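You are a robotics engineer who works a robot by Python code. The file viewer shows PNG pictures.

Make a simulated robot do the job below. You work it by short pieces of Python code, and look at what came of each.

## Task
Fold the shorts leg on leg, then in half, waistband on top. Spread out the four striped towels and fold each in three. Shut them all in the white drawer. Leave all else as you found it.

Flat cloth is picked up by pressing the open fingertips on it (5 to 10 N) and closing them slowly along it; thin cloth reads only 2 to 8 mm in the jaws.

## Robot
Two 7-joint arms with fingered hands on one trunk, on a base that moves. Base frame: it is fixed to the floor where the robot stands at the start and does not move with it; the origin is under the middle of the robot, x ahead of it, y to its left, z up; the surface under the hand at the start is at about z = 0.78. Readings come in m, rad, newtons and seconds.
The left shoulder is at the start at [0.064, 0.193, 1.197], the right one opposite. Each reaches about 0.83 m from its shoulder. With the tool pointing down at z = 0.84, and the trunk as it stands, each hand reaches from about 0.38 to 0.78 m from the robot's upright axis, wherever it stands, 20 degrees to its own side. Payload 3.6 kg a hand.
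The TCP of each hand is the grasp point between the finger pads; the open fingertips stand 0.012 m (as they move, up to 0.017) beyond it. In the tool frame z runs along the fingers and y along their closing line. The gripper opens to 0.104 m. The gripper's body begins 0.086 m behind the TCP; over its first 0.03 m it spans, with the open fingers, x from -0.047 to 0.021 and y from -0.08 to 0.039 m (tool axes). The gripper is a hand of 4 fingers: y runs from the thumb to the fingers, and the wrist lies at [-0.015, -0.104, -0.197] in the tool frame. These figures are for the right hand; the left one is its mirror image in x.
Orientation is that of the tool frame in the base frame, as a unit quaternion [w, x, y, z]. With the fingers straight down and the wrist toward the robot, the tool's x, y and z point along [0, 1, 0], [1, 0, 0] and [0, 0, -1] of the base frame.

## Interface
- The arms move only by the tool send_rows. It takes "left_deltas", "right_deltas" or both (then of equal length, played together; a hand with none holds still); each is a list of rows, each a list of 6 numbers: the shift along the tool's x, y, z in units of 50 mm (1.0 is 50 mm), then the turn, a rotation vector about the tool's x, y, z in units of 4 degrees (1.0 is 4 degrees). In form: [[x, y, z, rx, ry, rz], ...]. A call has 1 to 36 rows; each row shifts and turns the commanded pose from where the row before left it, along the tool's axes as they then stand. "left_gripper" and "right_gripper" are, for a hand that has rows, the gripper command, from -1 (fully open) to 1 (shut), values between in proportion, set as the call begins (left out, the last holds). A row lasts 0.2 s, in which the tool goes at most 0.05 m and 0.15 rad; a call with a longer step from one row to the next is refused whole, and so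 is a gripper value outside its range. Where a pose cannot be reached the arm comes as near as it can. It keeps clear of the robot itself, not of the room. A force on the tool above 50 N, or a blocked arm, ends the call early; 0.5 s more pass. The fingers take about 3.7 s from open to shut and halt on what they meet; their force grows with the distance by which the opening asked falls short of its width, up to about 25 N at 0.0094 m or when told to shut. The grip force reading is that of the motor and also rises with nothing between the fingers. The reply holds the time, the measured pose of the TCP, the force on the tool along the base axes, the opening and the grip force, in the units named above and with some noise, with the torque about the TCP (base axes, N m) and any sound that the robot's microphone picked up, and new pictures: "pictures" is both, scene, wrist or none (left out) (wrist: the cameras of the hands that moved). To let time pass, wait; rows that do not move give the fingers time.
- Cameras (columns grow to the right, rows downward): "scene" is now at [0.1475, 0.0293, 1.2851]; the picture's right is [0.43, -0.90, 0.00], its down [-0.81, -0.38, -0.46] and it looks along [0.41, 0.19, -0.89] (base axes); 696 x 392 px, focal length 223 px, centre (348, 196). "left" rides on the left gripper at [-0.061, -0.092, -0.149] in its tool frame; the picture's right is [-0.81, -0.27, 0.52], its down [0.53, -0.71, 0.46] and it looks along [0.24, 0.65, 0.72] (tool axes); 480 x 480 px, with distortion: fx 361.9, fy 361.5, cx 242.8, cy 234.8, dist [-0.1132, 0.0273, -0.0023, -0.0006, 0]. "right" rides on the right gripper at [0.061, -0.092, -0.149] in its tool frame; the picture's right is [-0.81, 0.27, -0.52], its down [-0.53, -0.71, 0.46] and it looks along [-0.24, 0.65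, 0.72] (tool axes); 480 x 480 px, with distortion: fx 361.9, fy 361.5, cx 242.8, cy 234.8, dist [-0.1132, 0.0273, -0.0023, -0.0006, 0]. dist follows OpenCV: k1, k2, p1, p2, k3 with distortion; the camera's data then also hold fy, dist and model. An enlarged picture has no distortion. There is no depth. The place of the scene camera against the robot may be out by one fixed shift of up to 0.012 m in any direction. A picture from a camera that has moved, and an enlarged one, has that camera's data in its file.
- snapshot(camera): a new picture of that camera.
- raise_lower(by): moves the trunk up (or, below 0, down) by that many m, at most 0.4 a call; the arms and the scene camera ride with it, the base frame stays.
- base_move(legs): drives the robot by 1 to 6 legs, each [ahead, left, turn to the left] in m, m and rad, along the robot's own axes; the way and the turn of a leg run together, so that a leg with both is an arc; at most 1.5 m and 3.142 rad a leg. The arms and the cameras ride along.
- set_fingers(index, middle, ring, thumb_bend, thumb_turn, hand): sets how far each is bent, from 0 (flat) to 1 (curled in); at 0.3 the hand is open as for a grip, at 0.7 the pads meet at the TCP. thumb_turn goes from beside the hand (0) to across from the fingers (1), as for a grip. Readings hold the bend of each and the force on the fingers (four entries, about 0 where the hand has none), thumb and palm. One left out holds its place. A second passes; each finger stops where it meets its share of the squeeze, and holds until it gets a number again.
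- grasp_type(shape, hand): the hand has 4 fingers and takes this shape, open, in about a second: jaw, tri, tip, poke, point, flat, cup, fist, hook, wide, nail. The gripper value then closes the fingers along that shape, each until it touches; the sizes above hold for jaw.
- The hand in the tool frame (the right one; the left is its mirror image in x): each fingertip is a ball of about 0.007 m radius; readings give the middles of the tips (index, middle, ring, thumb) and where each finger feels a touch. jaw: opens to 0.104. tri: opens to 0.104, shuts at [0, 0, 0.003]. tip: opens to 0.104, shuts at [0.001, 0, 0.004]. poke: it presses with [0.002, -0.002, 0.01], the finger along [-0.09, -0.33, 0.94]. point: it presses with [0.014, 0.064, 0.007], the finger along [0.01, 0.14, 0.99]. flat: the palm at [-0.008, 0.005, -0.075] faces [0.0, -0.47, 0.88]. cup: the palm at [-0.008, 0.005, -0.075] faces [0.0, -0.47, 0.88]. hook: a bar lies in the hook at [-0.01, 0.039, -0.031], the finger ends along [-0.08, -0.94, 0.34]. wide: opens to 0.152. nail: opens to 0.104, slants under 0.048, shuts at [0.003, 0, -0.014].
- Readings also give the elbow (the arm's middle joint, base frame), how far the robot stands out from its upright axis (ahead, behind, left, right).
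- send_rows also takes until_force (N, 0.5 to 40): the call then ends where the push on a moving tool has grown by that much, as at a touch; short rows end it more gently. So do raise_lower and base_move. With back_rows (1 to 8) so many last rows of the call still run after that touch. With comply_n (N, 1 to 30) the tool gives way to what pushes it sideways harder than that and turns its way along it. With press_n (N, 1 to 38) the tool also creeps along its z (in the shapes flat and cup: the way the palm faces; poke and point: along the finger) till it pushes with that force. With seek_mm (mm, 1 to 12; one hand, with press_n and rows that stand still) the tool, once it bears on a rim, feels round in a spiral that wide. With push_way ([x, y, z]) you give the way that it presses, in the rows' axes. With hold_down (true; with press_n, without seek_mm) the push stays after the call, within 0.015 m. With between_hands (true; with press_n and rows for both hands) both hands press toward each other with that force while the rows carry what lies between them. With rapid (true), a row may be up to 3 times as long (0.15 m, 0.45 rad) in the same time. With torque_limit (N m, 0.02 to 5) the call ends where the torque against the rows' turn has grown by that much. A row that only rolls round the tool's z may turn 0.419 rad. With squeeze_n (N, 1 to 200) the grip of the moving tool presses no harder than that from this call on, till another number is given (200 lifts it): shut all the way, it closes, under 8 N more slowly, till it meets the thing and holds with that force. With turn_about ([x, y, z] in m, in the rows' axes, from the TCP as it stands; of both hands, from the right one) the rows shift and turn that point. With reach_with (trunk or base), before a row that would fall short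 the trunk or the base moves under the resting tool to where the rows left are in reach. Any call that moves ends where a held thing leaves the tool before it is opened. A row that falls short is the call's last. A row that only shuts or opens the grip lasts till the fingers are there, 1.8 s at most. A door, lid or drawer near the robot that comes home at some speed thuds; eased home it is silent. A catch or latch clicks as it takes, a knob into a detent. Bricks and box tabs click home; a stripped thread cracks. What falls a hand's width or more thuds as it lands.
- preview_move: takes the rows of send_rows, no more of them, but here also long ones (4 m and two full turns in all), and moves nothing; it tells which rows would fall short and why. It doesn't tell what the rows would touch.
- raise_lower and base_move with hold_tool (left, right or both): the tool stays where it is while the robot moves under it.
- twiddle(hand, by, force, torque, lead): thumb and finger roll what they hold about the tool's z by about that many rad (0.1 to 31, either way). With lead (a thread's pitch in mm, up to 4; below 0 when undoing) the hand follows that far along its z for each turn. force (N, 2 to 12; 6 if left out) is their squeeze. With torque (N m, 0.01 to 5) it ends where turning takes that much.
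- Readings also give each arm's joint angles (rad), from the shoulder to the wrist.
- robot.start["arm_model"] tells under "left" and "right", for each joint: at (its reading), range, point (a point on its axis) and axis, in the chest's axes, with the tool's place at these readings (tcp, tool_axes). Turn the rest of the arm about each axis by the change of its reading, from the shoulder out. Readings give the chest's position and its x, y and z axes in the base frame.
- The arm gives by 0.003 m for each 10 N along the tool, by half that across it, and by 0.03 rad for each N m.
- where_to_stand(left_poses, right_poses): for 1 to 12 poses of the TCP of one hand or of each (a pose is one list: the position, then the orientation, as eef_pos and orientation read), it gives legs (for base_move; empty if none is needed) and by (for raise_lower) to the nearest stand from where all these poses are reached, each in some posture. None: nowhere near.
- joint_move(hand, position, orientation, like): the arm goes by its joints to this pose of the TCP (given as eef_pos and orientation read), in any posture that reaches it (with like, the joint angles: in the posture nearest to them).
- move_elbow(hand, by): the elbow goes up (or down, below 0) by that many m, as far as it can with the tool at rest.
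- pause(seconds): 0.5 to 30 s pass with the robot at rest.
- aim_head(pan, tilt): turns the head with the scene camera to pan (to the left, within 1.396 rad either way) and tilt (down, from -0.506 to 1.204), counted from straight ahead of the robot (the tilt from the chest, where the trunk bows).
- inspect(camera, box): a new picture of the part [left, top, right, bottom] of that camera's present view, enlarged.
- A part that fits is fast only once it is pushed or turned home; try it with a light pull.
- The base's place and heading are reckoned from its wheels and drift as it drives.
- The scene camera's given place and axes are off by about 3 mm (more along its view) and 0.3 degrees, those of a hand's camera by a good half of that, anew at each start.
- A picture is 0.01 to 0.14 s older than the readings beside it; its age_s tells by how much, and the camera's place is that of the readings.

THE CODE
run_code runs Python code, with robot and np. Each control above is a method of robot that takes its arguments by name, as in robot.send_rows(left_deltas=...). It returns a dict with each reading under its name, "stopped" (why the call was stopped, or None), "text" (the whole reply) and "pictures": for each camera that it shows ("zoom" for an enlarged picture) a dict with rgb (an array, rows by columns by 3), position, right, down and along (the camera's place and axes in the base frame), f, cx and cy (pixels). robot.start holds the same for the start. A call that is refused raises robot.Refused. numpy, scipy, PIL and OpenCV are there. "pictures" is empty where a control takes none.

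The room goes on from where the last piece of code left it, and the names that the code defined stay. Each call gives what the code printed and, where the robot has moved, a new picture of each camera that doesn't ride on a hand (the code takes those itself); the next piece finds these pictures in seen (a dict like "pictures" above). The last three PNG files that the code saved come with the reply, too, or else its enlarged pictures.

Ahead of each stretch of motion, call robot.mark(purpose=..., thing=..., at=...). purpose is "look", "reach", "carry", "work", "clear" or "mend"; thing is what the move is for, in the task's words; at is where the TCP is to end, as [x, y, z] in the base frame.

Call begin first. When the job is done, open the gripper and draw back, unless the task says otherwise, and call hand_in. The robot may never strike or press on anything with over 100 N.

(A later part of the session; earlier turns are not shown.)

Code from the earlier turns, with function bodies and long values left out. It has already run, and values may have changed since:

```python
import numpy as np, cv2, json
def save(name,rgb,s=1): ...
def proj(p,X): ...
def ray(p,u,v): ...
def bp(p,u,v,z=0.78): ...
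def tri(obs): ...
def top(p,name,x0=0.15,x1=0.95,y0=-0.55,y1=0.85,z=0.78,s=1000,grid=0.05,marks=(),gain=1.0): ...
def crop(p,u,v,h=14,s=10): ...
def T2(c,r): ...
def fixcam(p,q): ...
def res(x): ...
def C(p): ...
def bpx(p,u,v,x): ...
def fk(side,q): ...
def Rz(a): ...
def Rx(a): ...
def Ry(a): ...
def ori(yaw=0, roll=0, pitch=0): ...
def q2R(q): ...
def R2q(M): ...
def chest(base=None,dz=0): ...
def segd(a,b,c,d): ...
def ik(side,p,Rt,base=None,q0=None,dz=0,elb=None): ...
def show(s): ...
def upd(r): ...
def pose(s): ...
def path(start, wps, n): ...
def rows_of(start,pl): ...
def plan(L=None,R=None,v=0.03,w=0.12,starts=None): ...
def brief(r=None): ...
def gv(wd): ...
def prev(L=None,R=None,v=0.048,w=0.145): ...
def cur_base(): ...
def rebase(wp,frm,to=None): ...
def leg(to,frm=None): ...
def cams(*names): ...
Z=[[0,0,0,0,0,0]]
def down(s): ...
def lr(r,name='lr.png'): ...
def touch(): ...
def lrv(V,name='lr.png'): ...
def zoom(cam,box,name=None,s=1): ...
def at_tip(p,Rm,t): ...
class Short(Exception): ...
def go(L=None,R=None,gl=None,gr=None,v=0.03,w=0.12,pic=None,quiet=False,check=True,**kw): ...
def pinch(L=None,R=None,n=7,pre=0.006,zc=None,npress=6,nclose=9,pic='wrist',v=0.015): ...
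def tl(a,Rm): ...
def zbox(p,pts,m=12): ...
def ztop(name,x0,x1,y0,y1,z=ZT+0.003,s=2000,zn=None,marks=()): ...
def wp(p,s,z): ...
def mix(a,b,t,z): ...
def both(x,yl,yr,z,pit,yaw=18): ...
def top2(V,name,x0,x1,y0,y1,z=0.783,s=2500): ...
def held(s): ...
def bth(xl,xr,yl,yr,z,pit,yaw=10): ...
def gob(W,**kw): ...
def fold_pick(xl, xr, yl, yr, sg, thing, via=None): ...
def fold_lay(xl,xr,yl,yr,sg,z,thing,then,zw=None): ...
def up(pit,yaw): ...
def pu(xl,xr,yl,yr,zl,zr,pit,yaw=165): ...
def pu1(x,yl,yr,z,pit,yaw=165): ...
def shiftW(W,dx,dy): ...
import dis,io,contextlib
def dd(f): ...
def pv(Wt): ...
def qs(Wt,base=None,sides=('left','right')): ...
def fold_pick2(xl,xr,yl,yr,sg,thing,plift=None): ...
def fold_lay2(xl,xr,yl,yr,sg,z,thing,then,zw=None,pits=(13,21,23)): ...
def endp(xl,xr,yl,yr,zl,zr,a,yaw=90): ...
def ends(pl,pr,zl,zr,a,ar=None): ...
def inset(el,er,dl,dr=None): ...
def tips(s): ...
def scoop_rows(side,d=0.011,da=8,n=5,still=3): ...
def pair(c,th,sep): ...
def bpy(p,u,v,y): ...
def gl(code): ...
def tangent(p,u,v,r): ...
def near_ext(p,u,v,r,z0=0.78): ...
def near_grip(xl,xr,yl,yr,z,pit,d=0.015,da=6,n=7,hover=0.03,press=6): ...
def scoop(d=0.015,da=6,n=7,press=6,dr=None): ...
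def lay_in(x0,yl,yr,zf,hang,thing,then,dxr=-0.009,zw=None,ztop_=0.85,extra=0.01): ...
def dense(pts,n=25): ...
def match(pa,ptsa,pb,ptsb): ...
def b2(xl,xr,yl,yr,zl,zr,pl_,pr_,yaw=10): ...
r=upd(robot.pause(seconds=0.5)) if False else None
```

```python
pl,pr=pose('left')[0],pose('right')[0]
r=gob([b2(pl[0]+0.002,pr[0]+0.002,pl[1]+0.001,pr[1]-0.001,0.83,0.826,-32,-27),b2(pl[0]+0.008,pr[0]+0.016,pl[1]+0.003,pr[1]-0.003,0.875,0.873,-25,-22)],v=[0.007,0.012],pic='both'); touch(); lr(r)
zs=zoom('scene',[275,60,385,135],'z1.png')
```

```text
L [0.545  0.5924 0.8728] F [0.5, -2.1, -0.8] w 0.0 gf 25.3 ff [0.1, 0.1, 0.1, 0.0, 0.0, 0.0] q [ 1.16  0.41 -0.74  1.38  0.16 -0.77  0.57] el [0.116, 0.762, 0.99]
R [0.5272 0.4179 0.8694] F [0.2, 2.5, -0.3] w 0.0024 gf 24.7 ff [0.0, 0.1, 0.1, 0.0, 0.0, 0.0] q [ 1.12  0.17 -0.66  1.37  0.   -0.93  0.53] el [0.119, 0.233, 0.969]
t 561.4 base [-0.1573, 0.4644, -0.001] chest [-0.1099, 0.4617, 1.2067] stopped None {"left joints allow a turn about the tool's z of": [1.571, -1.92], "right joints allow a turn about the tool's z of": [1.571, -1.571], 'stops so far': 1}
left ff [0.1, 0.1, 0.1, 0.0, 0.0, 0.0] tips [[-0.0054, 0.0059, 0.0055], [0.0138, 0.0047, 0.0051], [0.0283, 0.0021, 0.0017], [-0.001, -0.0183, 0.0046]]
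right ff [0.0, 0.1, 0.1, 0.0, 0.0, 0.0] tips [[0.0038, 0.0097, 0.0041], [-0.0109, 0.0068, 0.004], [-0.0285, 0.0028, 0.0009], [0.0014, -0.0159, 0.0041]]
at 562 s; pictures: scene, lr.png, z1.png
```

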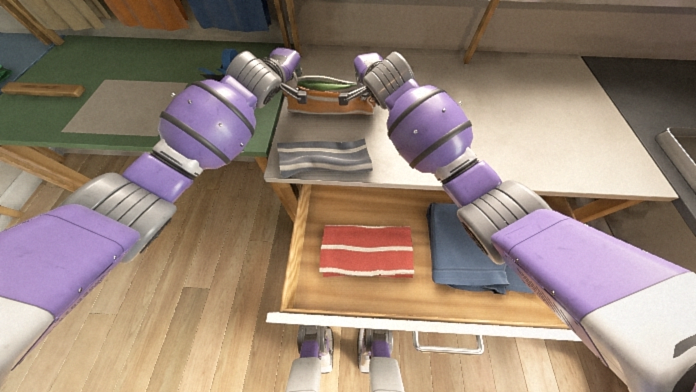

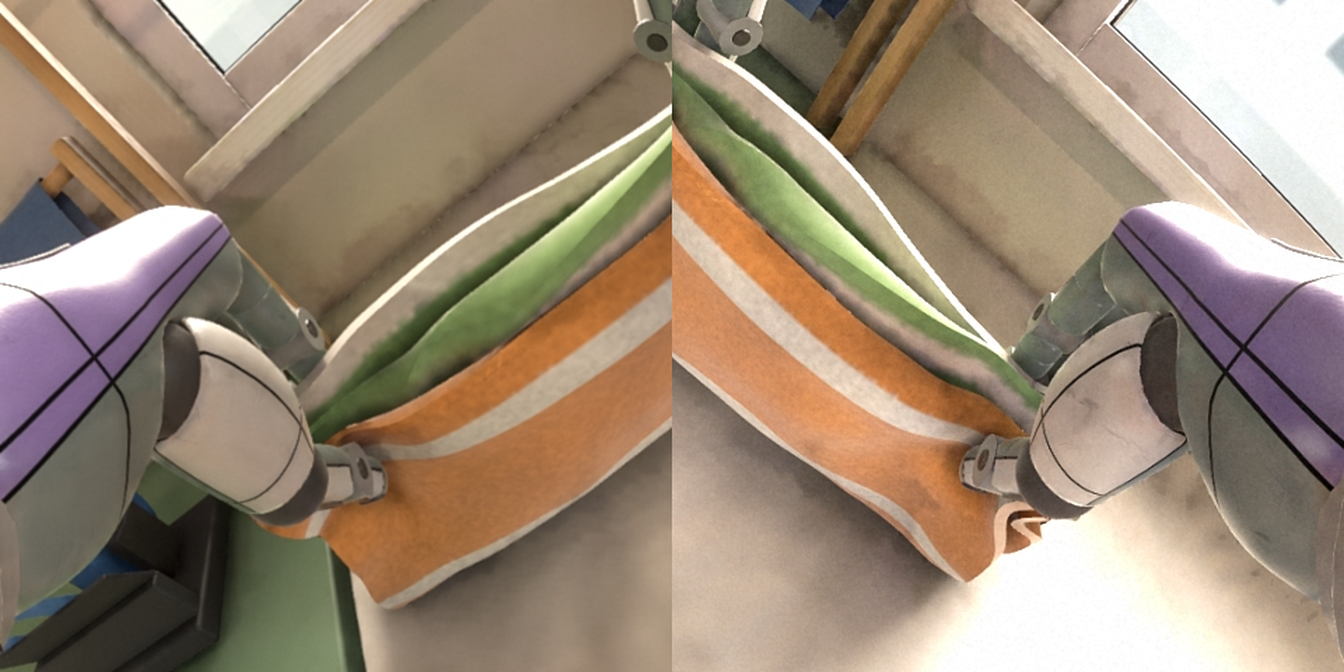

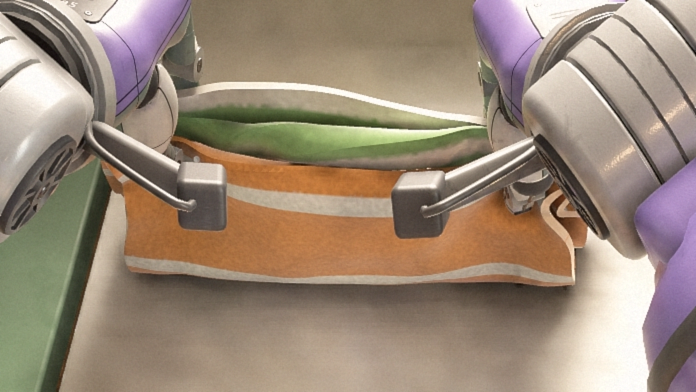

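```python
Wt=[bth(0.54,0.53,0.585,0.413,0.945,-22),bth(0.43,0.422,0.55,0.378,0.965,-26),bth(0.322,0.314,0.519,0.347,0.955,-33)]
pv(Wt)
r=gob(Wt,v=[0.018,0.024,0.02],quiet=True)
r=upd(robot.base_move(legs=[leg((-0.205,0.43,0))])); brief(r); touch()
V=cams('scene','left','right'); lrv(V); S=V['scene']
zs=zoom('scene',[270,110,450,290],'z1.png')
```

```text
every row is in reach
L [0.276  0.4849 0.9557] F [0.8, 0.6, -0.5] w 0.0 gf 25.2 ff [0.1, 0.0, 0.1, 0.1, 0.0, 0.0] q [ 0.83  0.53 -0.88  2.38 -0.29 -1.4   0.83] el [-0.016, 0.759, 0.946]
R [0.2672 0.3133 0.9555] F [-0.3, 0.0, -0.5] w 0.0024 gf 25.0 ff [0.0, 0.0, 0.0, 0.0, 0.0, 0.1] q [ 0.6   0.62 -0.61  2.46 -0.2  -1.26  0.71] el [-0.073, 0.067, 0.941]
t 568.3 base [-0.2, 0.4209, 0.001] chest [-0.1565, 0.4276, 1.2066] stopped None {'stops so far': 1}
left ff [0.1, 0.0, 0.1, 0.1, 0.0, 0.0] tips [[-0.0066, 0.0057, 0.0046], [0.0055, 0.0066, 0.0053], [0.0283, 0.0021, 0.0017], [-0.0037, -0.0184, 0.0039]]
right ff [0.0, 0.0, 0.0, 0.0, 0.0, 0.1] tips [[0.0054, 0.0097, 0.0053], [-0.011, 0.0075, 0.0049], [-0.0285, 0.0028, 0.0009], [0.0007, -0.0142, 0.0024]]
at 570 s; pictures: scene, lr.png, z1.png
```

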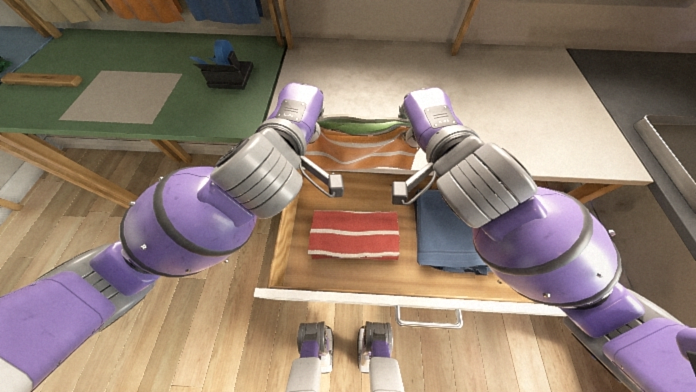

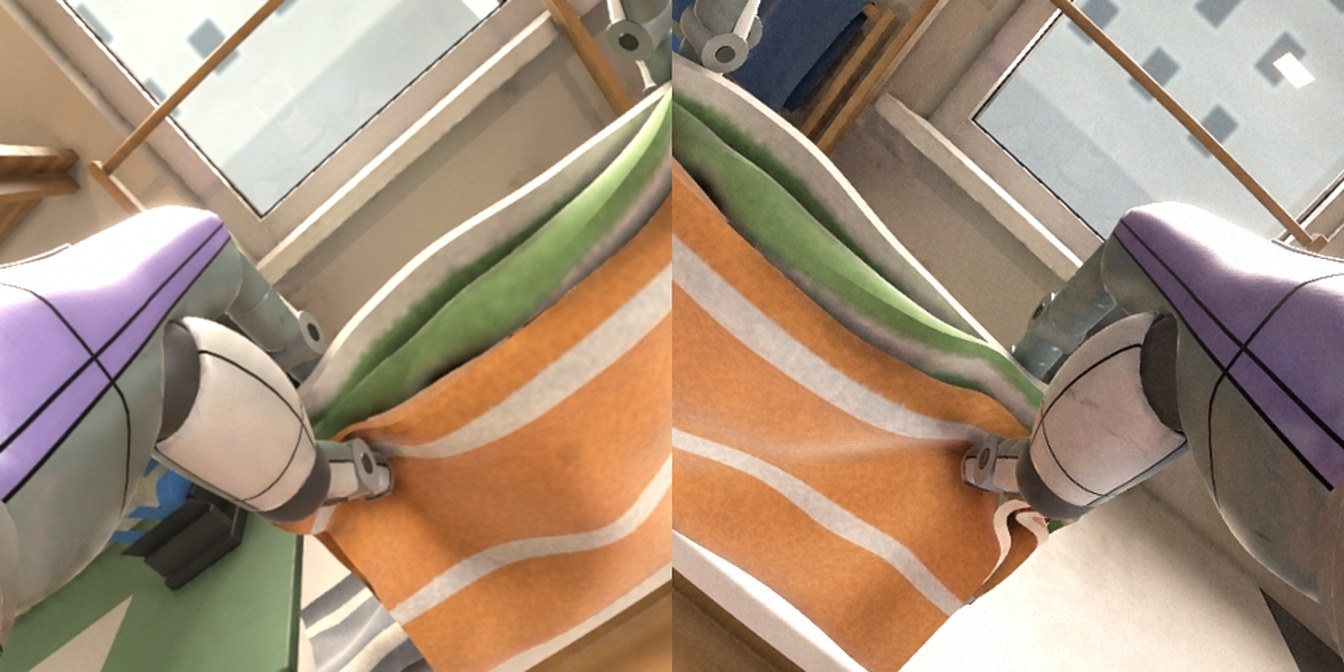

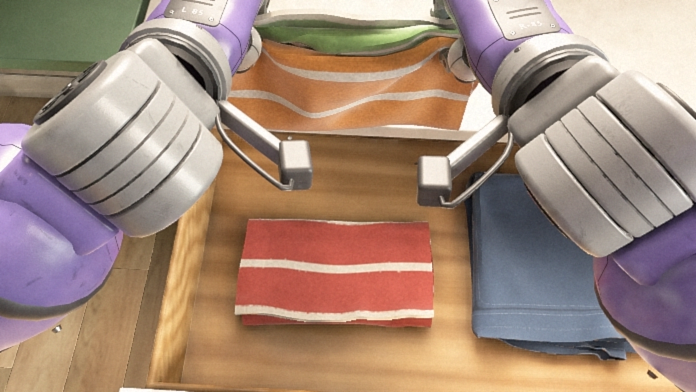

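```python
print('bottom',[np.round(bpx(zs,u,v,x),3).tolist() for u,v,x in [(460,129,0.262),(330,133,0.25),(260,129,0.268)]])
print('BR tri',tri([(zs,466,100),(V['right'],(958-672)/1.4,610/1.4)]))
print('red',np.round([bp(zs,u,v,0.65) for u,v in [(248,219),(430,223),(236,320),(434,324)]],3).tolist())
print('table edge',np.round([bp(zs,u,v,0.78) for u,v in [(380,127),(470,131)]],3).tolist())
yl,yr=0.486,0.311
P_=lambda x,z,p,k=0: bth(x,x-0.008,yl+k,yr+k,z,p)
Wd=[P_(0.245,0.885,-25),P_(0.24,0.785,-18),P_(0.187,0.735,-18,0.002),P_(0.132,0.688,-17,0.004)]
pv(Wd+[P_(0.085,0.706,2,0.005)])
```

```text
bottom [[0.262, 0.268, 0.82], [0.25, 0.414, 0.83], [0.268, 0.493, 0.811]]
BR tri (array([0.2409, 0.2857, 0.9001]), [0.0005, 0.0005])
red [[0.226, 0.524, 0.65], [0.22, 0.271, 0.65], [0.088, 0.53, 0.65], [0.082, 0.28, 0.65]]
table edge [[0.292, 0.351, 0.78], [0.286, 0.242, 0.78]]
every row is in reach
at 570 s; pictures: scene
```

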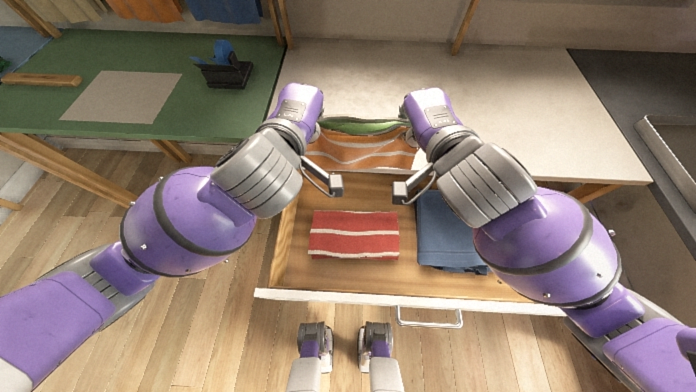

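```python
Wd=[P_(0.255,0.885,-29),P_(0.251,0.78,-26),P_(0.187,0.73,-21,0.002),P_(0.126,0.689,-16,0.004)]
r=gob(Wd,v=[0.02,0.018,0.015,0.011],pic='both'); lr(r)
zs=zoom('scene',[270,150,450,300],'z1.png')
```

```text
L [0.1261 0.4894 0.6895] F [1.1, -0.4, 0.0] w 0.0 gf 25.2 ff [0.0, 0.0, 0.0, 0.0, 0.0, 0.0] q [ 0.33  0.58 -1.05  1.98 -0.73 -1.01  1.27] el [-0.155, 0.77, 0.924]
R [0.1176 0.3151 0.6897] F [0.4, 0.7, 0.0] w 0.0024 gf 25.2 ff [0.0, 0.1, 0.1, 0.1, 0.1, 0.1] q [ 0.05  0.57 -0.69  2.03 -0.69 -0.76  1.08] el [-0.224, 0.082, 0.938]
t 574.6 base [-0.2001, 0.4209, 0.001] chest [-0.157, 0.4273, 1.207] stopped None {"left joints allow a turn about the tool's z of": [1.92, -1.047], "right joints allow a turn about the tool's z of": [0.698, -1.92], 'stops so far': 1}
at 575 s; pictures: scene, lr.png, z1.png
```

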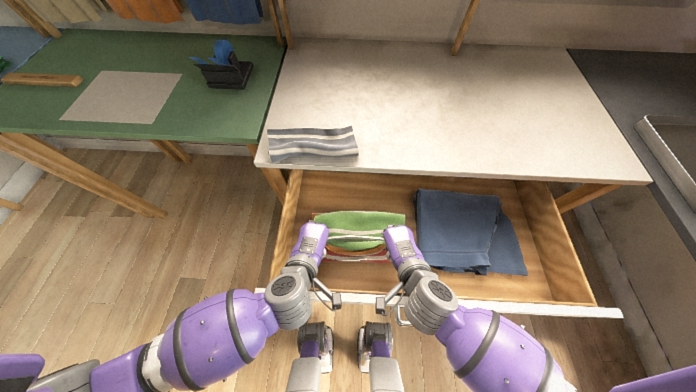

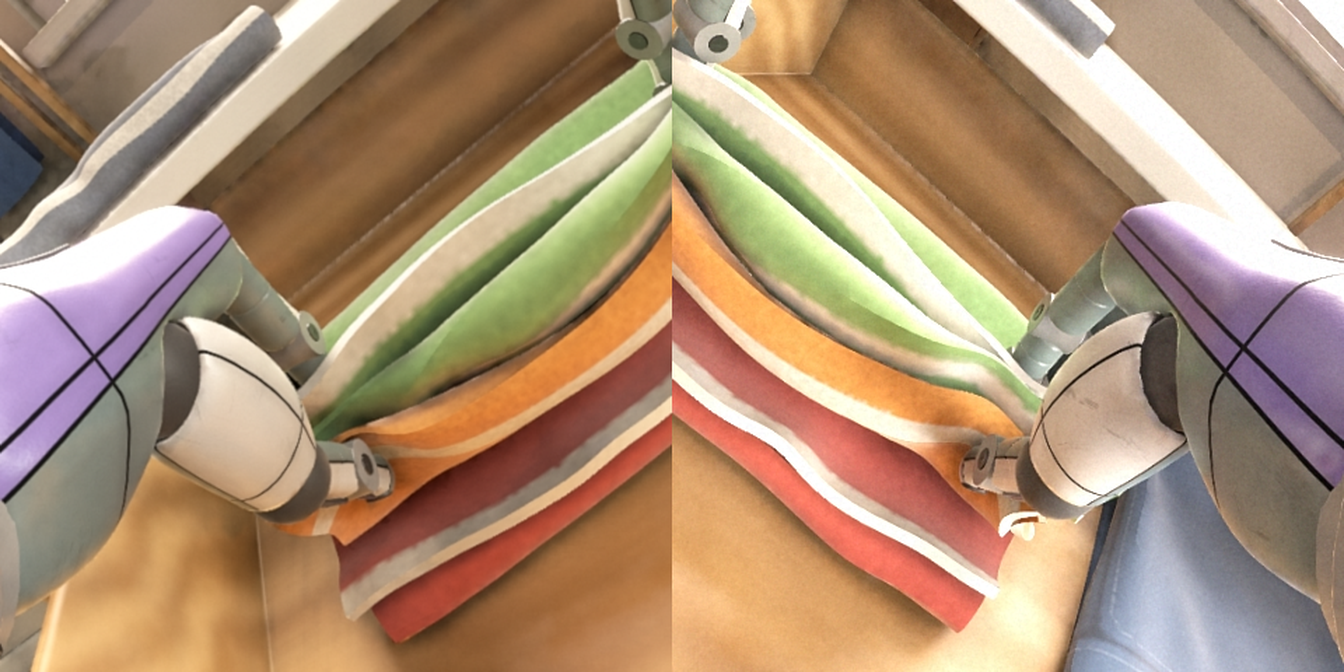

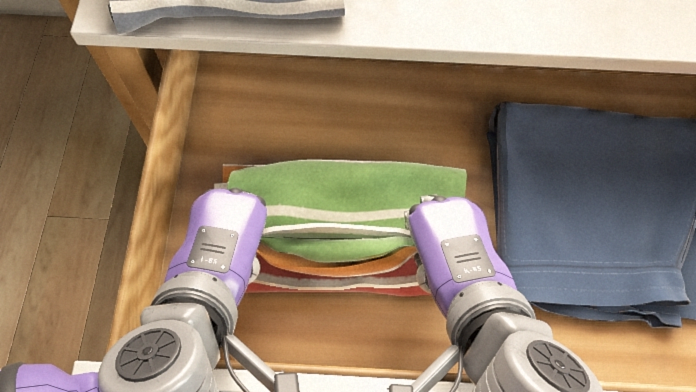

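```python
robot.mark(purpose='clear',thing='orange and green striped towels, let go',at=[0.17,0.36,0.81])
Wd=[P_(0.12,0.684,-16,0.004),P_(0.105,0.688,-10,0.004),P_(0.078,0.70,4,0.005),P_(0.082,0.755,0,0.005),bth(0.18,0.175,0.53,0.35,0.82,-24)]
r=gob(Wd,gl=gv(0.048),gr=gv(0.048),v=[0.003,0.003,0.007,0.018,0.028],pic='both'); lr(r)
zs=zoom('scene',[270,150,450,300],'z1.png')
```

```text
L [0.1804 0.5295 0.8198] F [0.8, 0.2, 0.2] w 0.0492 gf 0.0 ff [0.0, 0.0, 0.0, 0.0, 0.0, 0.1] q [ 0.46  0.78 -0.96  2.35 -0.52 -1.16  1.12] el [-0.119, 0.822, 0.96]
R [0.1751 0.3503 0.8196] F [-0.2, -0.2, 0.1] w 0.0488 gf 0.1 ff [0.0, 0.0, 0.0, 0.0, 0.0, 0.1] q [ 0.25  0.54 -0.76  2.34 -0.56 -1.08  0.84] el [-0.173, 0.092, 0.921]
t 579.7 base [-0.2001, 0.4209, 0.001] chest [-0.1571, 0.4273, 1.2068] stopped None {"left joints allow a turn about the tool's z of": [5.411, -1.571], "right joints allow a turn about the tool's z of": [0.698, -5.411], 'stops so far': 1}
at 580 s; pictures: scene, lr.png, z1.png
```

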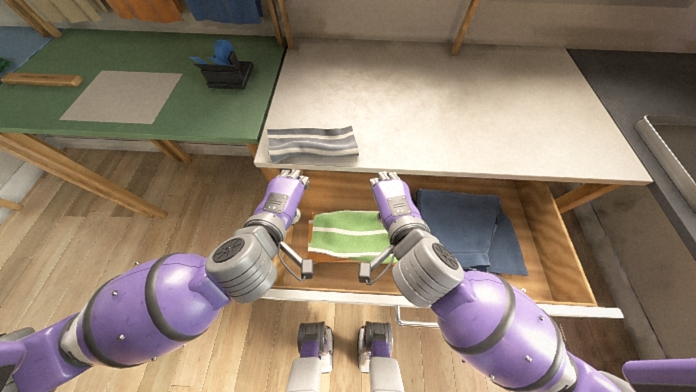

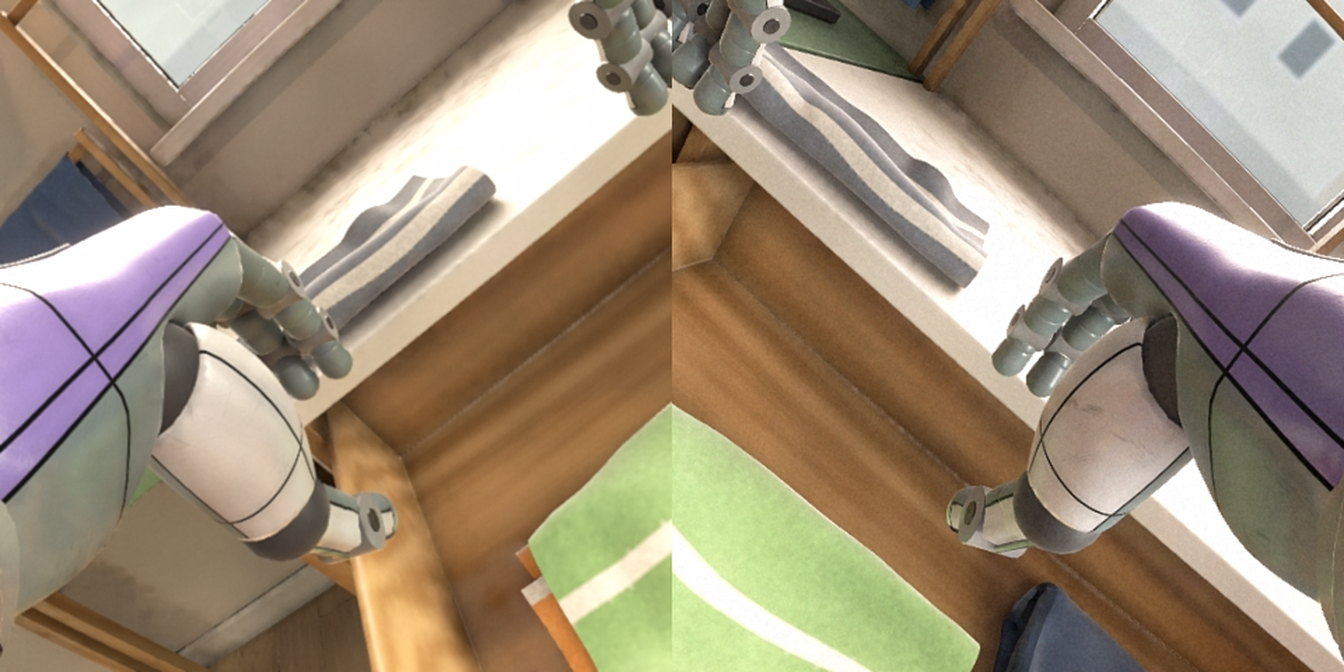

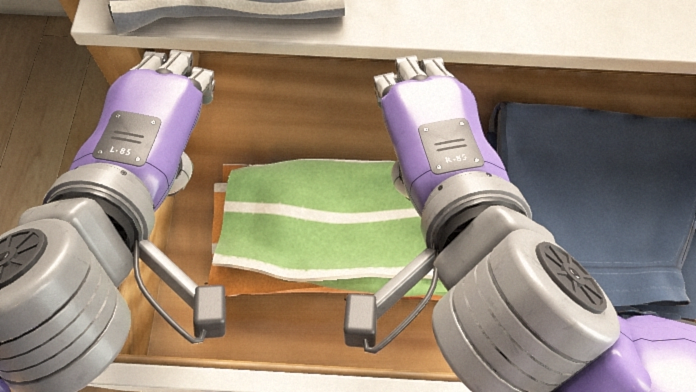

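```python
print('green',np.round([bp(zs,u,v,0.685) for u,v in [(232,170),(320,160),(212,265),(320,281)]],3).tolist(),'orange near',np.round(bp(zs,300,293,0.665),3))
robot.mark(purpose='reach',thing='grey striped towel, folded, by its near edge',at=[0.335,0.43,0.80])
r=gob([bth(0.25,0.25,0.575,0.40,0.865,-18),bth(0.30,0.305,0.598,0.428,0.865,-9)],v=0.028)
V=cams('scene','left','right'); lrv(V)
zs=zoom('scene',[270,150,450,300],'z1.png')
```

```text
green [[0.197, 0.513, 0.685], [0.209, 0.418, 0.685], [0.094, 0.527, 0.685], [0.078, 0.419, 0.685]] orange near [0.071 0.439 0.665]
L [0.3001 0.5985 0.8643] F [0.6, 0.3, 0.0] w 0.0488 gf 0.2 ff [0.1, 0.1, 0.1, 0.0, 0.0, 0.0] q [ 0.92  0.88 -0.8   2.11  0.38 -1.16  0.82] el [-0.021, 0.846, 1.016]
R [0.3046 0.4281 0.8654] F [0.3, 0.1, -0.1] w 0.0488 gf 0.1 ff [0.0, 0.0, 0.0, 0.1, 0.0, 0.0] q [ 0.88  0.21 -0.77  1.96 -0.03 -1.48  0.64] el [0.01, 0.19, 0.926]
t 581.5 base [-0.2, 0.4209, 0.001] chest [-0.157, 0.4274, 1.2068] stopped None {"left joints allow a turn about the tool's z of": [3.84, -1.222], "right joints allow a turn about the tool's z of": [1.396, -3.84], 'stops so far': 1}
at 581 s; pictures: scene, lr.png, z1.png
```

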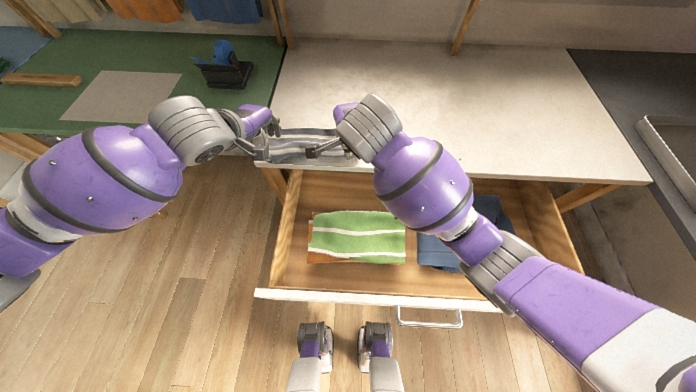

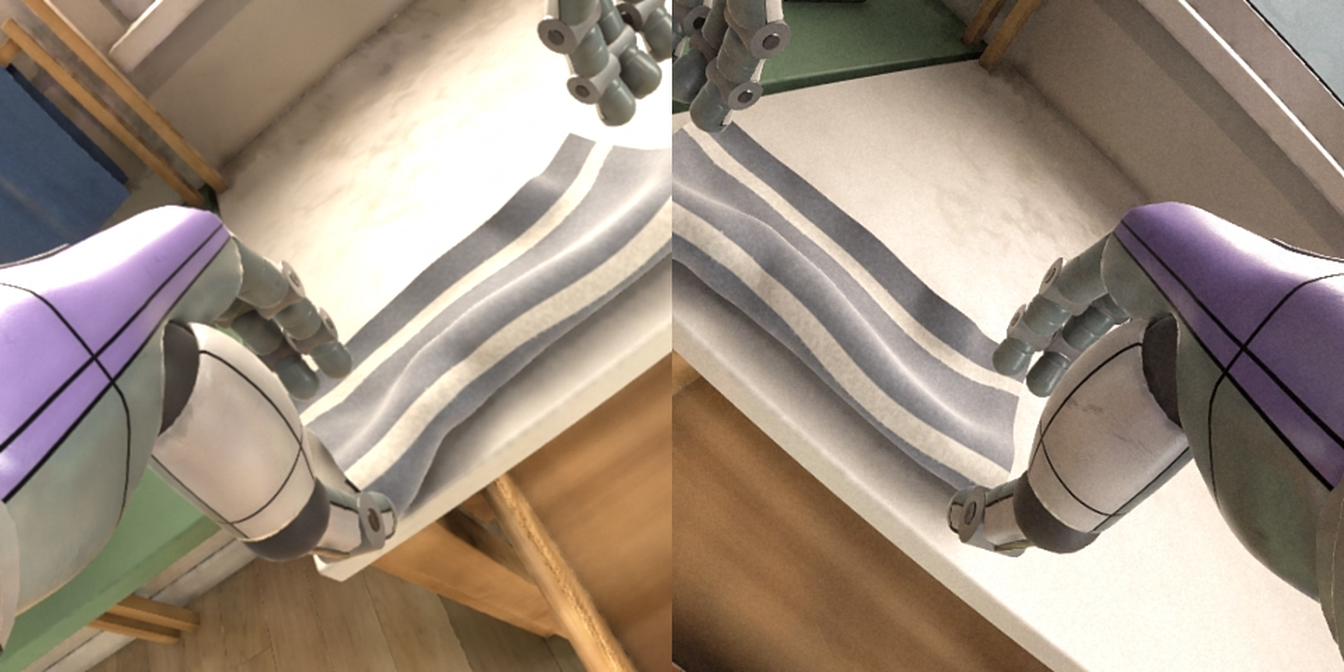

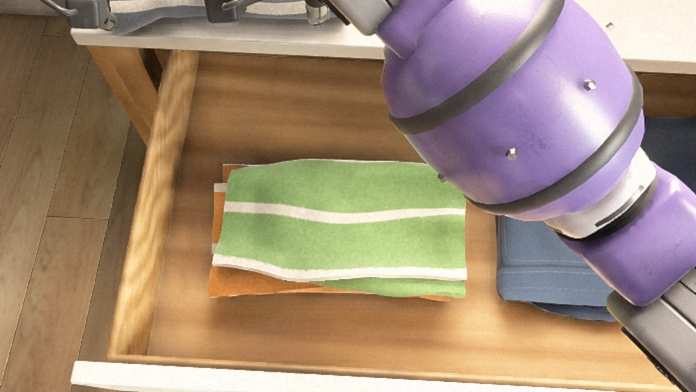

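```python
Vg=V
robot.mark(purpose='look',thing='green striped towel, left end in the drawer',at=[0.175,0.615,0.785])
Lk=[(np.array([0.24,0.605,0.85]),Rx(-4)@ori(-50)),(np.array([0.175,0.615,0.785]),Rx(-6)@ori(-90))]
with contextlib.redirect_stdout(io.StringIO()): r=prev(L=Lk)
print(r['text'][:200]); assert r['text'].startswith('every')
r=go(L=Lk,v=0.028,w=0.14)
VL=cams('left'); save('l.png',VL['left']['rgb'],1.6)
c_=np.ravel(proj(VL['left'],(0.145,0.52,0.665))); print(c_)
zl=zoom('left',[int(c_[0]-105),int(c_[1]-105),int(c_[0]+105),int(c_[1]+105)],'z1.png',2)
```

```text
every row is in reach
left fingertips at the last pose, as now bent (base frame): [[0.17, 0.584, 0.784], [0.187, 0.584, 0.784], [0.204, 0.583, 0.788], [0.176, 0.647, 0.779]]
L [0.1755 0.6156 0.784 ] F [0.5, 0.3, 0.0] w 0.0488 gf 0.1 ff [0.1, 0.0, 0.0, 0.0, 0.0, 0.0] q [ 0.96  1.09 -1.    1.8   1.79 -0.93 -1.27] el [-0.043, 0.885, 1.062]
R [0.3043 0.4278 0.8653] F [-0.1, 0.0, 0.0] w 0.0488 gf 0.1 ff [0.0, 0.0, 0.1, 0.0, 0.0, 0.0] q [ 0.87  0.21 -0.77  1.96 -0.04 -1.47  0.64] el [0.008, 0.189, 0.9259]
t 584.8 base [-0.2001, 0.4208, 0.001] chest [-0.1573, 0.4273, 1.2074] stopped None {"left joints allow a turn about the tool's z of": [2.618, -0.524], 'stops so far': 1}
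[323.1051 255.1495]
at 585 s; pictures: scene, l.png, z1.png
```

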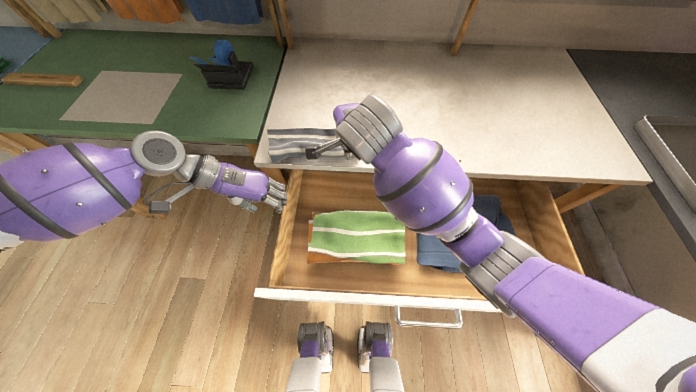

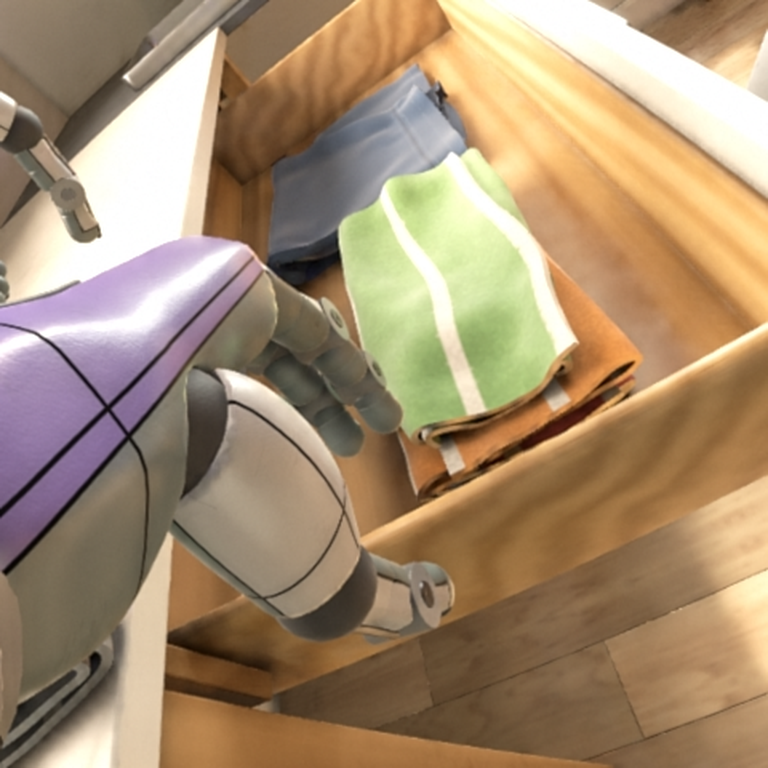

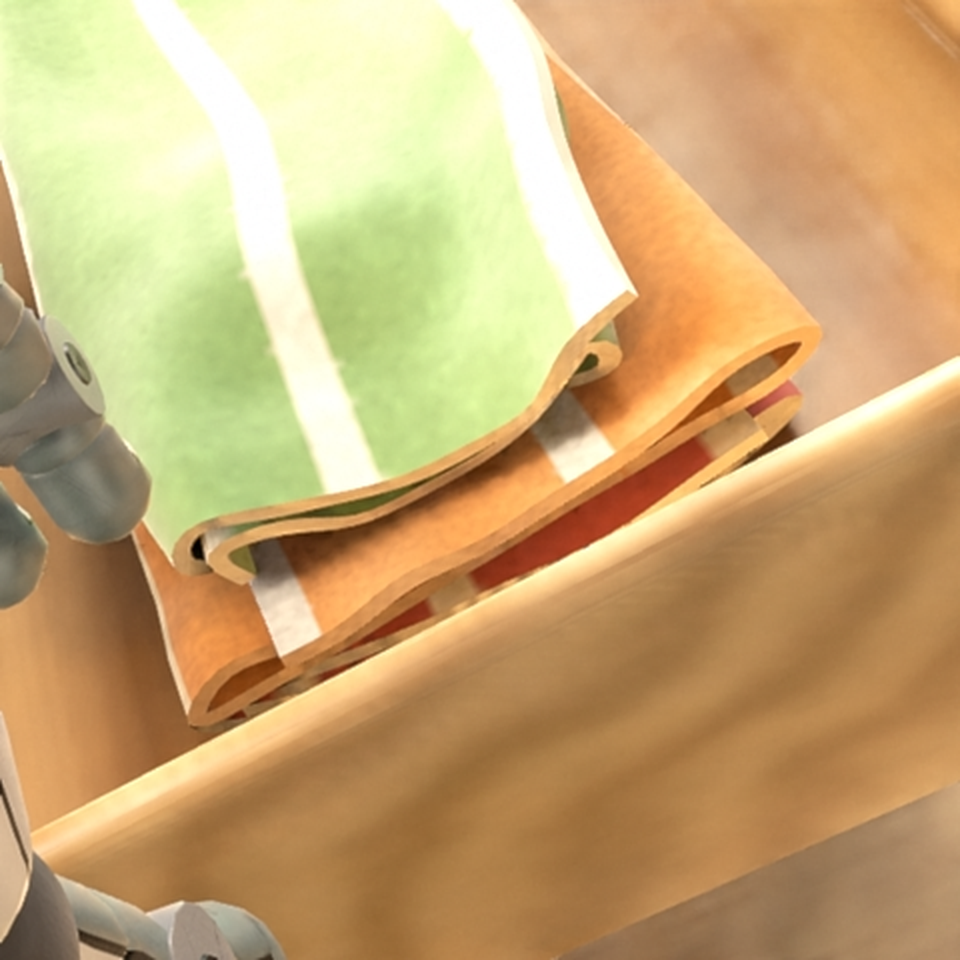

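```python
print('L',[near_ext(Vg['left'],u/1.4,v/1.4,0.011) for u,v in [(405,512),(425,478),(440,442),(500,382)]])
print('R',[near_ext(Vg['right'],(u-672)/1.4,v/1.4,0.013) for u,v in [(945,490),(900,455),(860,415)]])
print('edge',np.round([bp(Vg['left'],450/1.4,478/1.4,0.78),bp(Vg['left'],330/1.4,566/1.4,0.78),bp(Vg['right'],(950-672)/1.4,560/1.4,0.78)],3).tolist())
print('sides',np.round([bp(Vg['left'],320/1.4,445/1.4,0.797),bp(Vg['left'],350/1.4,480/1.4,0.80),bp(Vg['right'],(1015-672)/1.4,440/1.4,0.80)],3).tolist())
print('far',np.round([bp(Vg['left'],370/1.4,320/1.4,0.795),bp(Vg['right'],(960-672)/1.4,312/1.4,0.795)],3).tolist())
print('pile top',tri([(zs,213,266),(zl,633/2,293/2)]),tri([(zs,226,207),(zl,352/2,487/2)]))
```

```text
L [(0.3049, 0.616), (0.313, 0.599), (0.324, 0.584), (0.3295, 0.542)]
R [(0.3184, 0.416), (0.3181, 0.444), (0.3216, 0.471)]
edge [[0.309, 0.59, 0.78], [0.311, 0.667, 0.78], [0.296, 0.395, 0.78]]
sides [[0.364, 0.638, 0.797], [0.33, 0.63, 0.8], [0.363, 0.399, 0.8]]
far [[0.421, 0.576, 0.795], [0.42, 0.465, 0.795]]
pile top (array([0.0962, 0.5244, 0.6885]), [0.0035, 0.0035]) (array([0.1616, 0.5181, 0.6761]), [0.0031, 0.0031])
at 585 s; pictures: none, as the robot has not moved
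```

```python
robot.mark(purpose='reach',thing='grey striped towel, folded, by its near edge',at=[0.335,0.427,0.80])
pr_,Rr_=pose('right')
Wt=[((np.array([0.235,0.605,0.85]),Rx(-3)@tl(-4,ori(-50))),(pr_,Rr_)),b2(0.325,0.33,0.594,0.427,0.84,0.84,-7,-9),b2(0.332,0.335,0.594,0.427,0.804,0.803,-7,-9)]
r=gob(Wt,v=[0.028,0.024,0.012],w=0.14,quiet=True)
r=upd(robot.send_rows(left_deltas=Z*5,right_deltas=Z*5,press_n=5,pictures='wrist')); brief(r); touch(); lr(r)
print(tips('left').tolist()); print(tips('right').tolist())
```

```text
L [0.3325 0.5934 0.7979] F [0.3, 0.7, 2.7] w 0.0484 gf 0.1 ff [0.0, 0.0, 0.1, 0.0, 0.0, 0.0] q [ 0.93  0.75 -0.85  1.84  0.33 -1.01  0.75] el [-0.009, 0.817, 0.991]
R [0.3362 0.4274 0.7975] F [-1.0, -0.6, 6.1] w 0.0484 gf 0.1 ff [0.0, 0.1, 0.0, 0.1, 4.6, 0.0] q [ 0.88  0.22 -0.8   1.7  -0.05 -1.22  0.69] el [0.009, 0.189, 0.925]
t 589.8 base [-0.2001, 0.4208, 0.001] chest [-0.1576, 0.4272, 1.2063] stopped None {'left_mean force': [0.6, 0.58, 1.4], 'right_mean force': [-0.51, -0.23, 2.67], 'right_touch': [None, None, None, [0.0037, -0.0354, 0.0128]], "left joints allow a turn about the tool's z of": [3.491, -1.571], "right joints allow a turn about the tool's z of": [1.396, -2.618], 'stops so far': 1}
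left ff [0.0, 0.0, 0.1, 0.0, 0.0, 0.0] tips [[-0.0062, 0.0317, 0.0039], [0.0109, 0.031, 0.0041], [0.0278, 0.0318, -0.0005], [-0.0003, -0.032, 0.0028]]
right ff [0.0, 0.1, 0.0, 0.1, 4.6, 0.0] tips [[0.0067, 0.0313, 0.0037], [-0.0109, 0.031, 0.0039], [-0.0267, 0.0325, 0.0005], [-0.0002, -0.0321, 0.0032]]
[[0.3628, 0.5816, 0.7978], [0.3652, 0.5986, 0.798], [0.3684, 0.615, 0.8031], [0.3016, 0.5989, 0.7912]]
[[0.3661, 0.4394, 0.7985], [0.3688, 0.422, 0.7987], [0.3724, 0.4066, 0.8027], [0.3055, 0.4217, 0.7894]]
at 590 s; pictures: scene, lr.png
```

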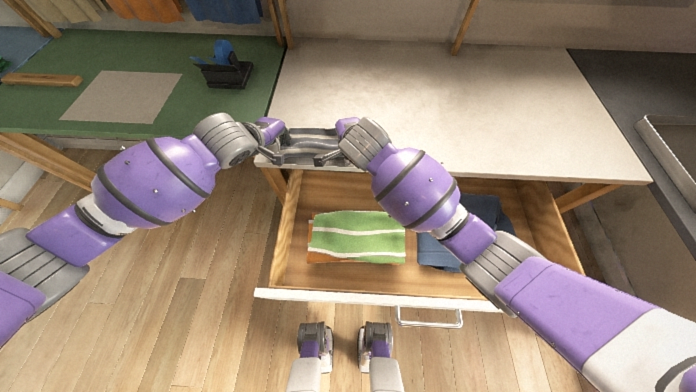

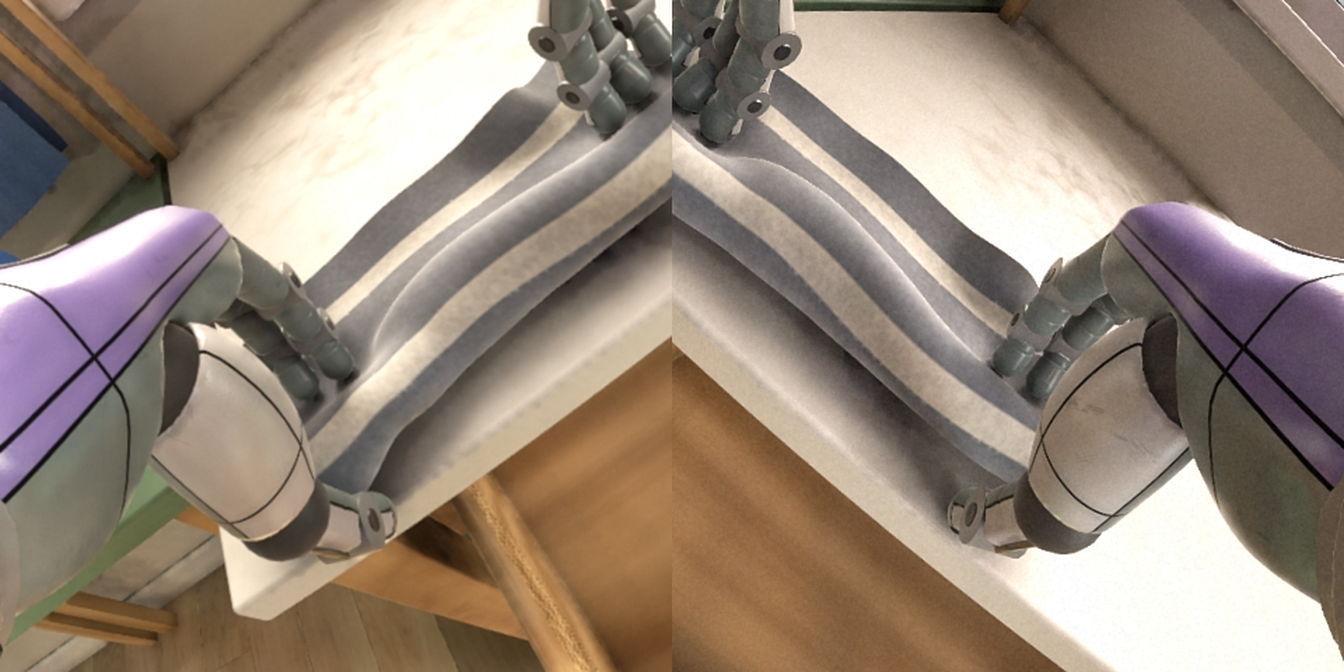

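```python
robot.mark(purpose='carry',thing='grey striped towel, folded, into the drawer',at=[0.125,0.315,0.71])
r=upd(robot.send_rows(left_deltas=scoop_rows('left',0.014,3,7,4),right_deltas=scoop_rows('right',0.014,6,7,4),left_gripper=1,right_gripper=1,press_n=5)); brief(r); touch()
pl,pr=pose('left')[0],pose('right')[0]
r=gob([bth(pl[0]+0.001,pr[0]+0.001,pl[1],pr[1],0.818,-13),bth(pl[0]+0.008,pr[0]+0.008,pl[1]+0.001,pr[1]-0.001,0.885,-12)],v=[0.008,0.015],pic='both'); touch(); lr(r)
zs=zoom('scene',[250,90,390,180],'z1.png')
```

```text
L [0.3475 0.5911 0.7997] F [0.9, 0.2, 5.6] w 0.0028 gf 24.7 ff [0.0, 0.0, 0.0, 0.0, 0.0, 0.0] q [ 0.93  0.73 -0.84  1.81  0.28 -0.96  0.76] el [-0.007, 0.811, 0.987]
R [0.3507 0.4293 0.7989] F [-0.4, -0.7, 5.2] w 0.0 gf 24.7 ff [0.1, 0.0, 0.0, 0.1, 0.0, 0.0] q [ 0.85  0.22 -0.81  1.68 -0.15 -1.1   0.74] el [0.002, 0.188, 0.922]
t 592.6 base [-0.2001, 0.4209, 0.001] chest [-0.1577, 0.4272, 1.2063] stopped None {'left_mean force': [1.77, -0.44, 6.47], 'right_mean force': [-0.41, 0.11, 5.24], "left joints allow a turn about the tool's z of": [3.491, -1.571], "right joints allow a turn about the tool's z of": [1.396, -2.793], 'stops so far': 1}
left ff [0.0, 0.0, 0.0, 0.0, 0.0, 0.0] tips [[-0.0086, 0.0056, 0.0035], [0.0103, 0.0074, 0.0041], [0.0281, 0.0018, 0.0007], [-0.001, -0.0137, 0.0029]]
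right ff [0.1, 0.0, 0.0, 0.1, 0.0, 0.0] tips [[0.0066, 0.0035, 0.0033], [-0.0127, 0.006, 0.0033], [-0.0284, 0.0023, 0.0009], [-0.0001, -0.0157, 0.0039]]
L [0.355  0.5926 0.8812] F [0.5, -0.3, -0.2] w 0.0 gf 24.7 ff [0.0, 0.0, 0.1, 0.0, 0.1, 0.0] q [ 1.03  0.77 -0.78  1.96  0.39 -1.13  0.73] el [0.009, 0.823, 1.011]
R [0.3588 0.4281 0.8814] F [0.0, 0.8, -0.3] w 0.0 gf 24.7 ff [0.0, 0.0, 0.1, 0.0, 0.1, 0.0] q [ 1.03  0.23 -0.8   1.8   0.04 -1.38  0.69] el [0.049, 0.185, 0.953]
t 594.9 base [-0.2001, 0.4209, 0.001] chest [-0.157, 0.4273, 1.2067] stopped None {"left joints allow a turn about the tool's z of": [3.491, -1.396], "right joints allow a turn about the tool's z of": [1.571, -2.793], 'stops so far': 1}
left ff [0.0, 0.0, 0.1, 0.0, 0.1, 0.0] tips [[-0.0056, 0.006, 0.0052], [0.0112, 0.0051, 0.0058], [0.0289, -0.0007, 0.001], [-0.0013, -0.0135, 0.0035]]
right ff [0.0, 0.0, 0.1, 0.0, 0.1, 0.0] tips [[0.0066, 0.0035, 0.0033], [-0.0103, 0.0059, 0.004], [-0.0284, 0.0023, 0.0009], [0.001, -0.0154, 0.0026]]
at 595 s; pictures: scene, lr.png, z1.png
```

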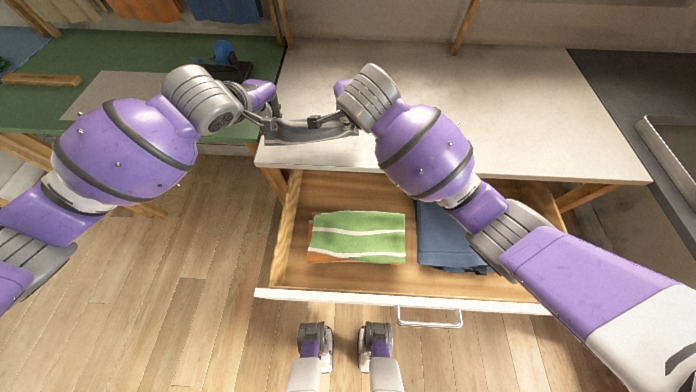

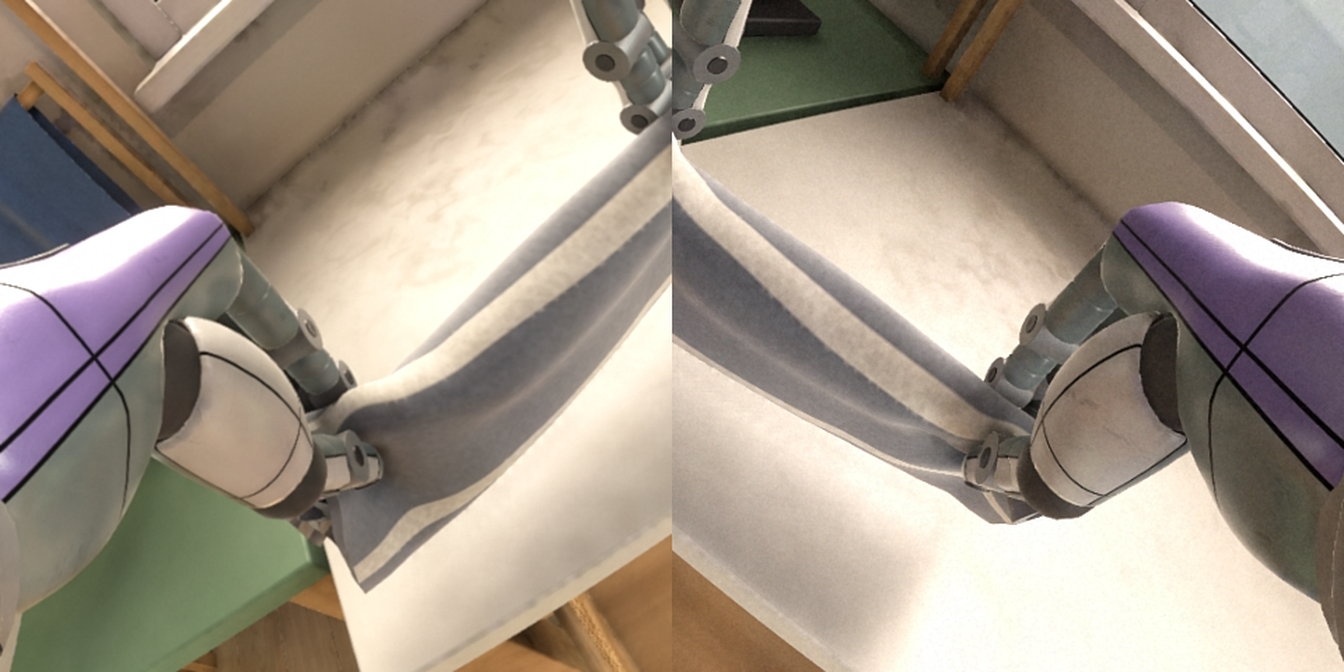

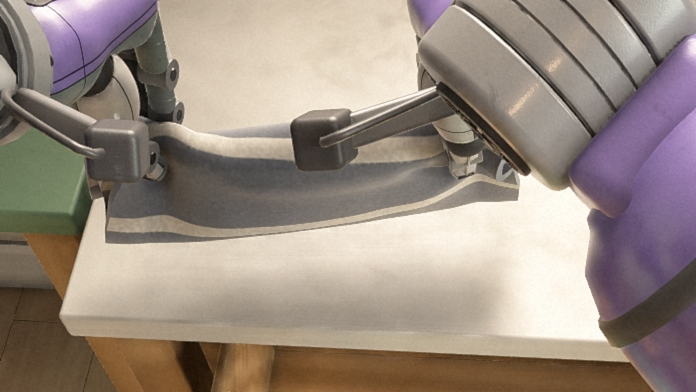

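```python
Sg=Vg['scene']; L_=VL['left']
def zs_px(u,v): return 270+ (u-348)*(180/696)*(1.0) + 90, 0
S=cams('scene')['scene']
zs=zoom('scene',[270,150,450,300],'z1.png')
print('hem R',tri([(zs,466,272),(L_,453/1.6,154/1.6)]))
print('fold R',tri([(zs,465,292),(L_,478/1.6,150/1.6)]))
print('stripe R',tri([(zs,465,211),(L_,384/1.6,188/1.6)]))
print('far R',tri([(zs,463,170),(L_,343/1.6,222/1.6)]))
print('stripe',*match(L_,[(u/1.6,v/1.6) for u,v in [(400,232),(430,275),(447,330),(462,380)]],zs,[(226,207),(270,208),(310,214),(345,218),(400,214),(465,211)]),sep='\n  ') if False else None
zr=zoom('right',[180,290,290,390],'z2.png'); zl=zoom('left',[190,320,300,430],'z3.png')
```

```text
hem R (array([0.0884, 0.2709, 0.68  ]), [0.0002, 0.0002])
fold R (array([0.07  , 0.2719, 0.67  ]), [0.0004, 0.0004])
stripe R (array([0.1504, 0.2668, 0.69  ]), [0.0013, 0.0013])
far R (array([0.1976, 0.2623, 0.6854]), [0.0007, 0.0007])
at 595 s; pictures: z1.png, z2.png, z3.png
```

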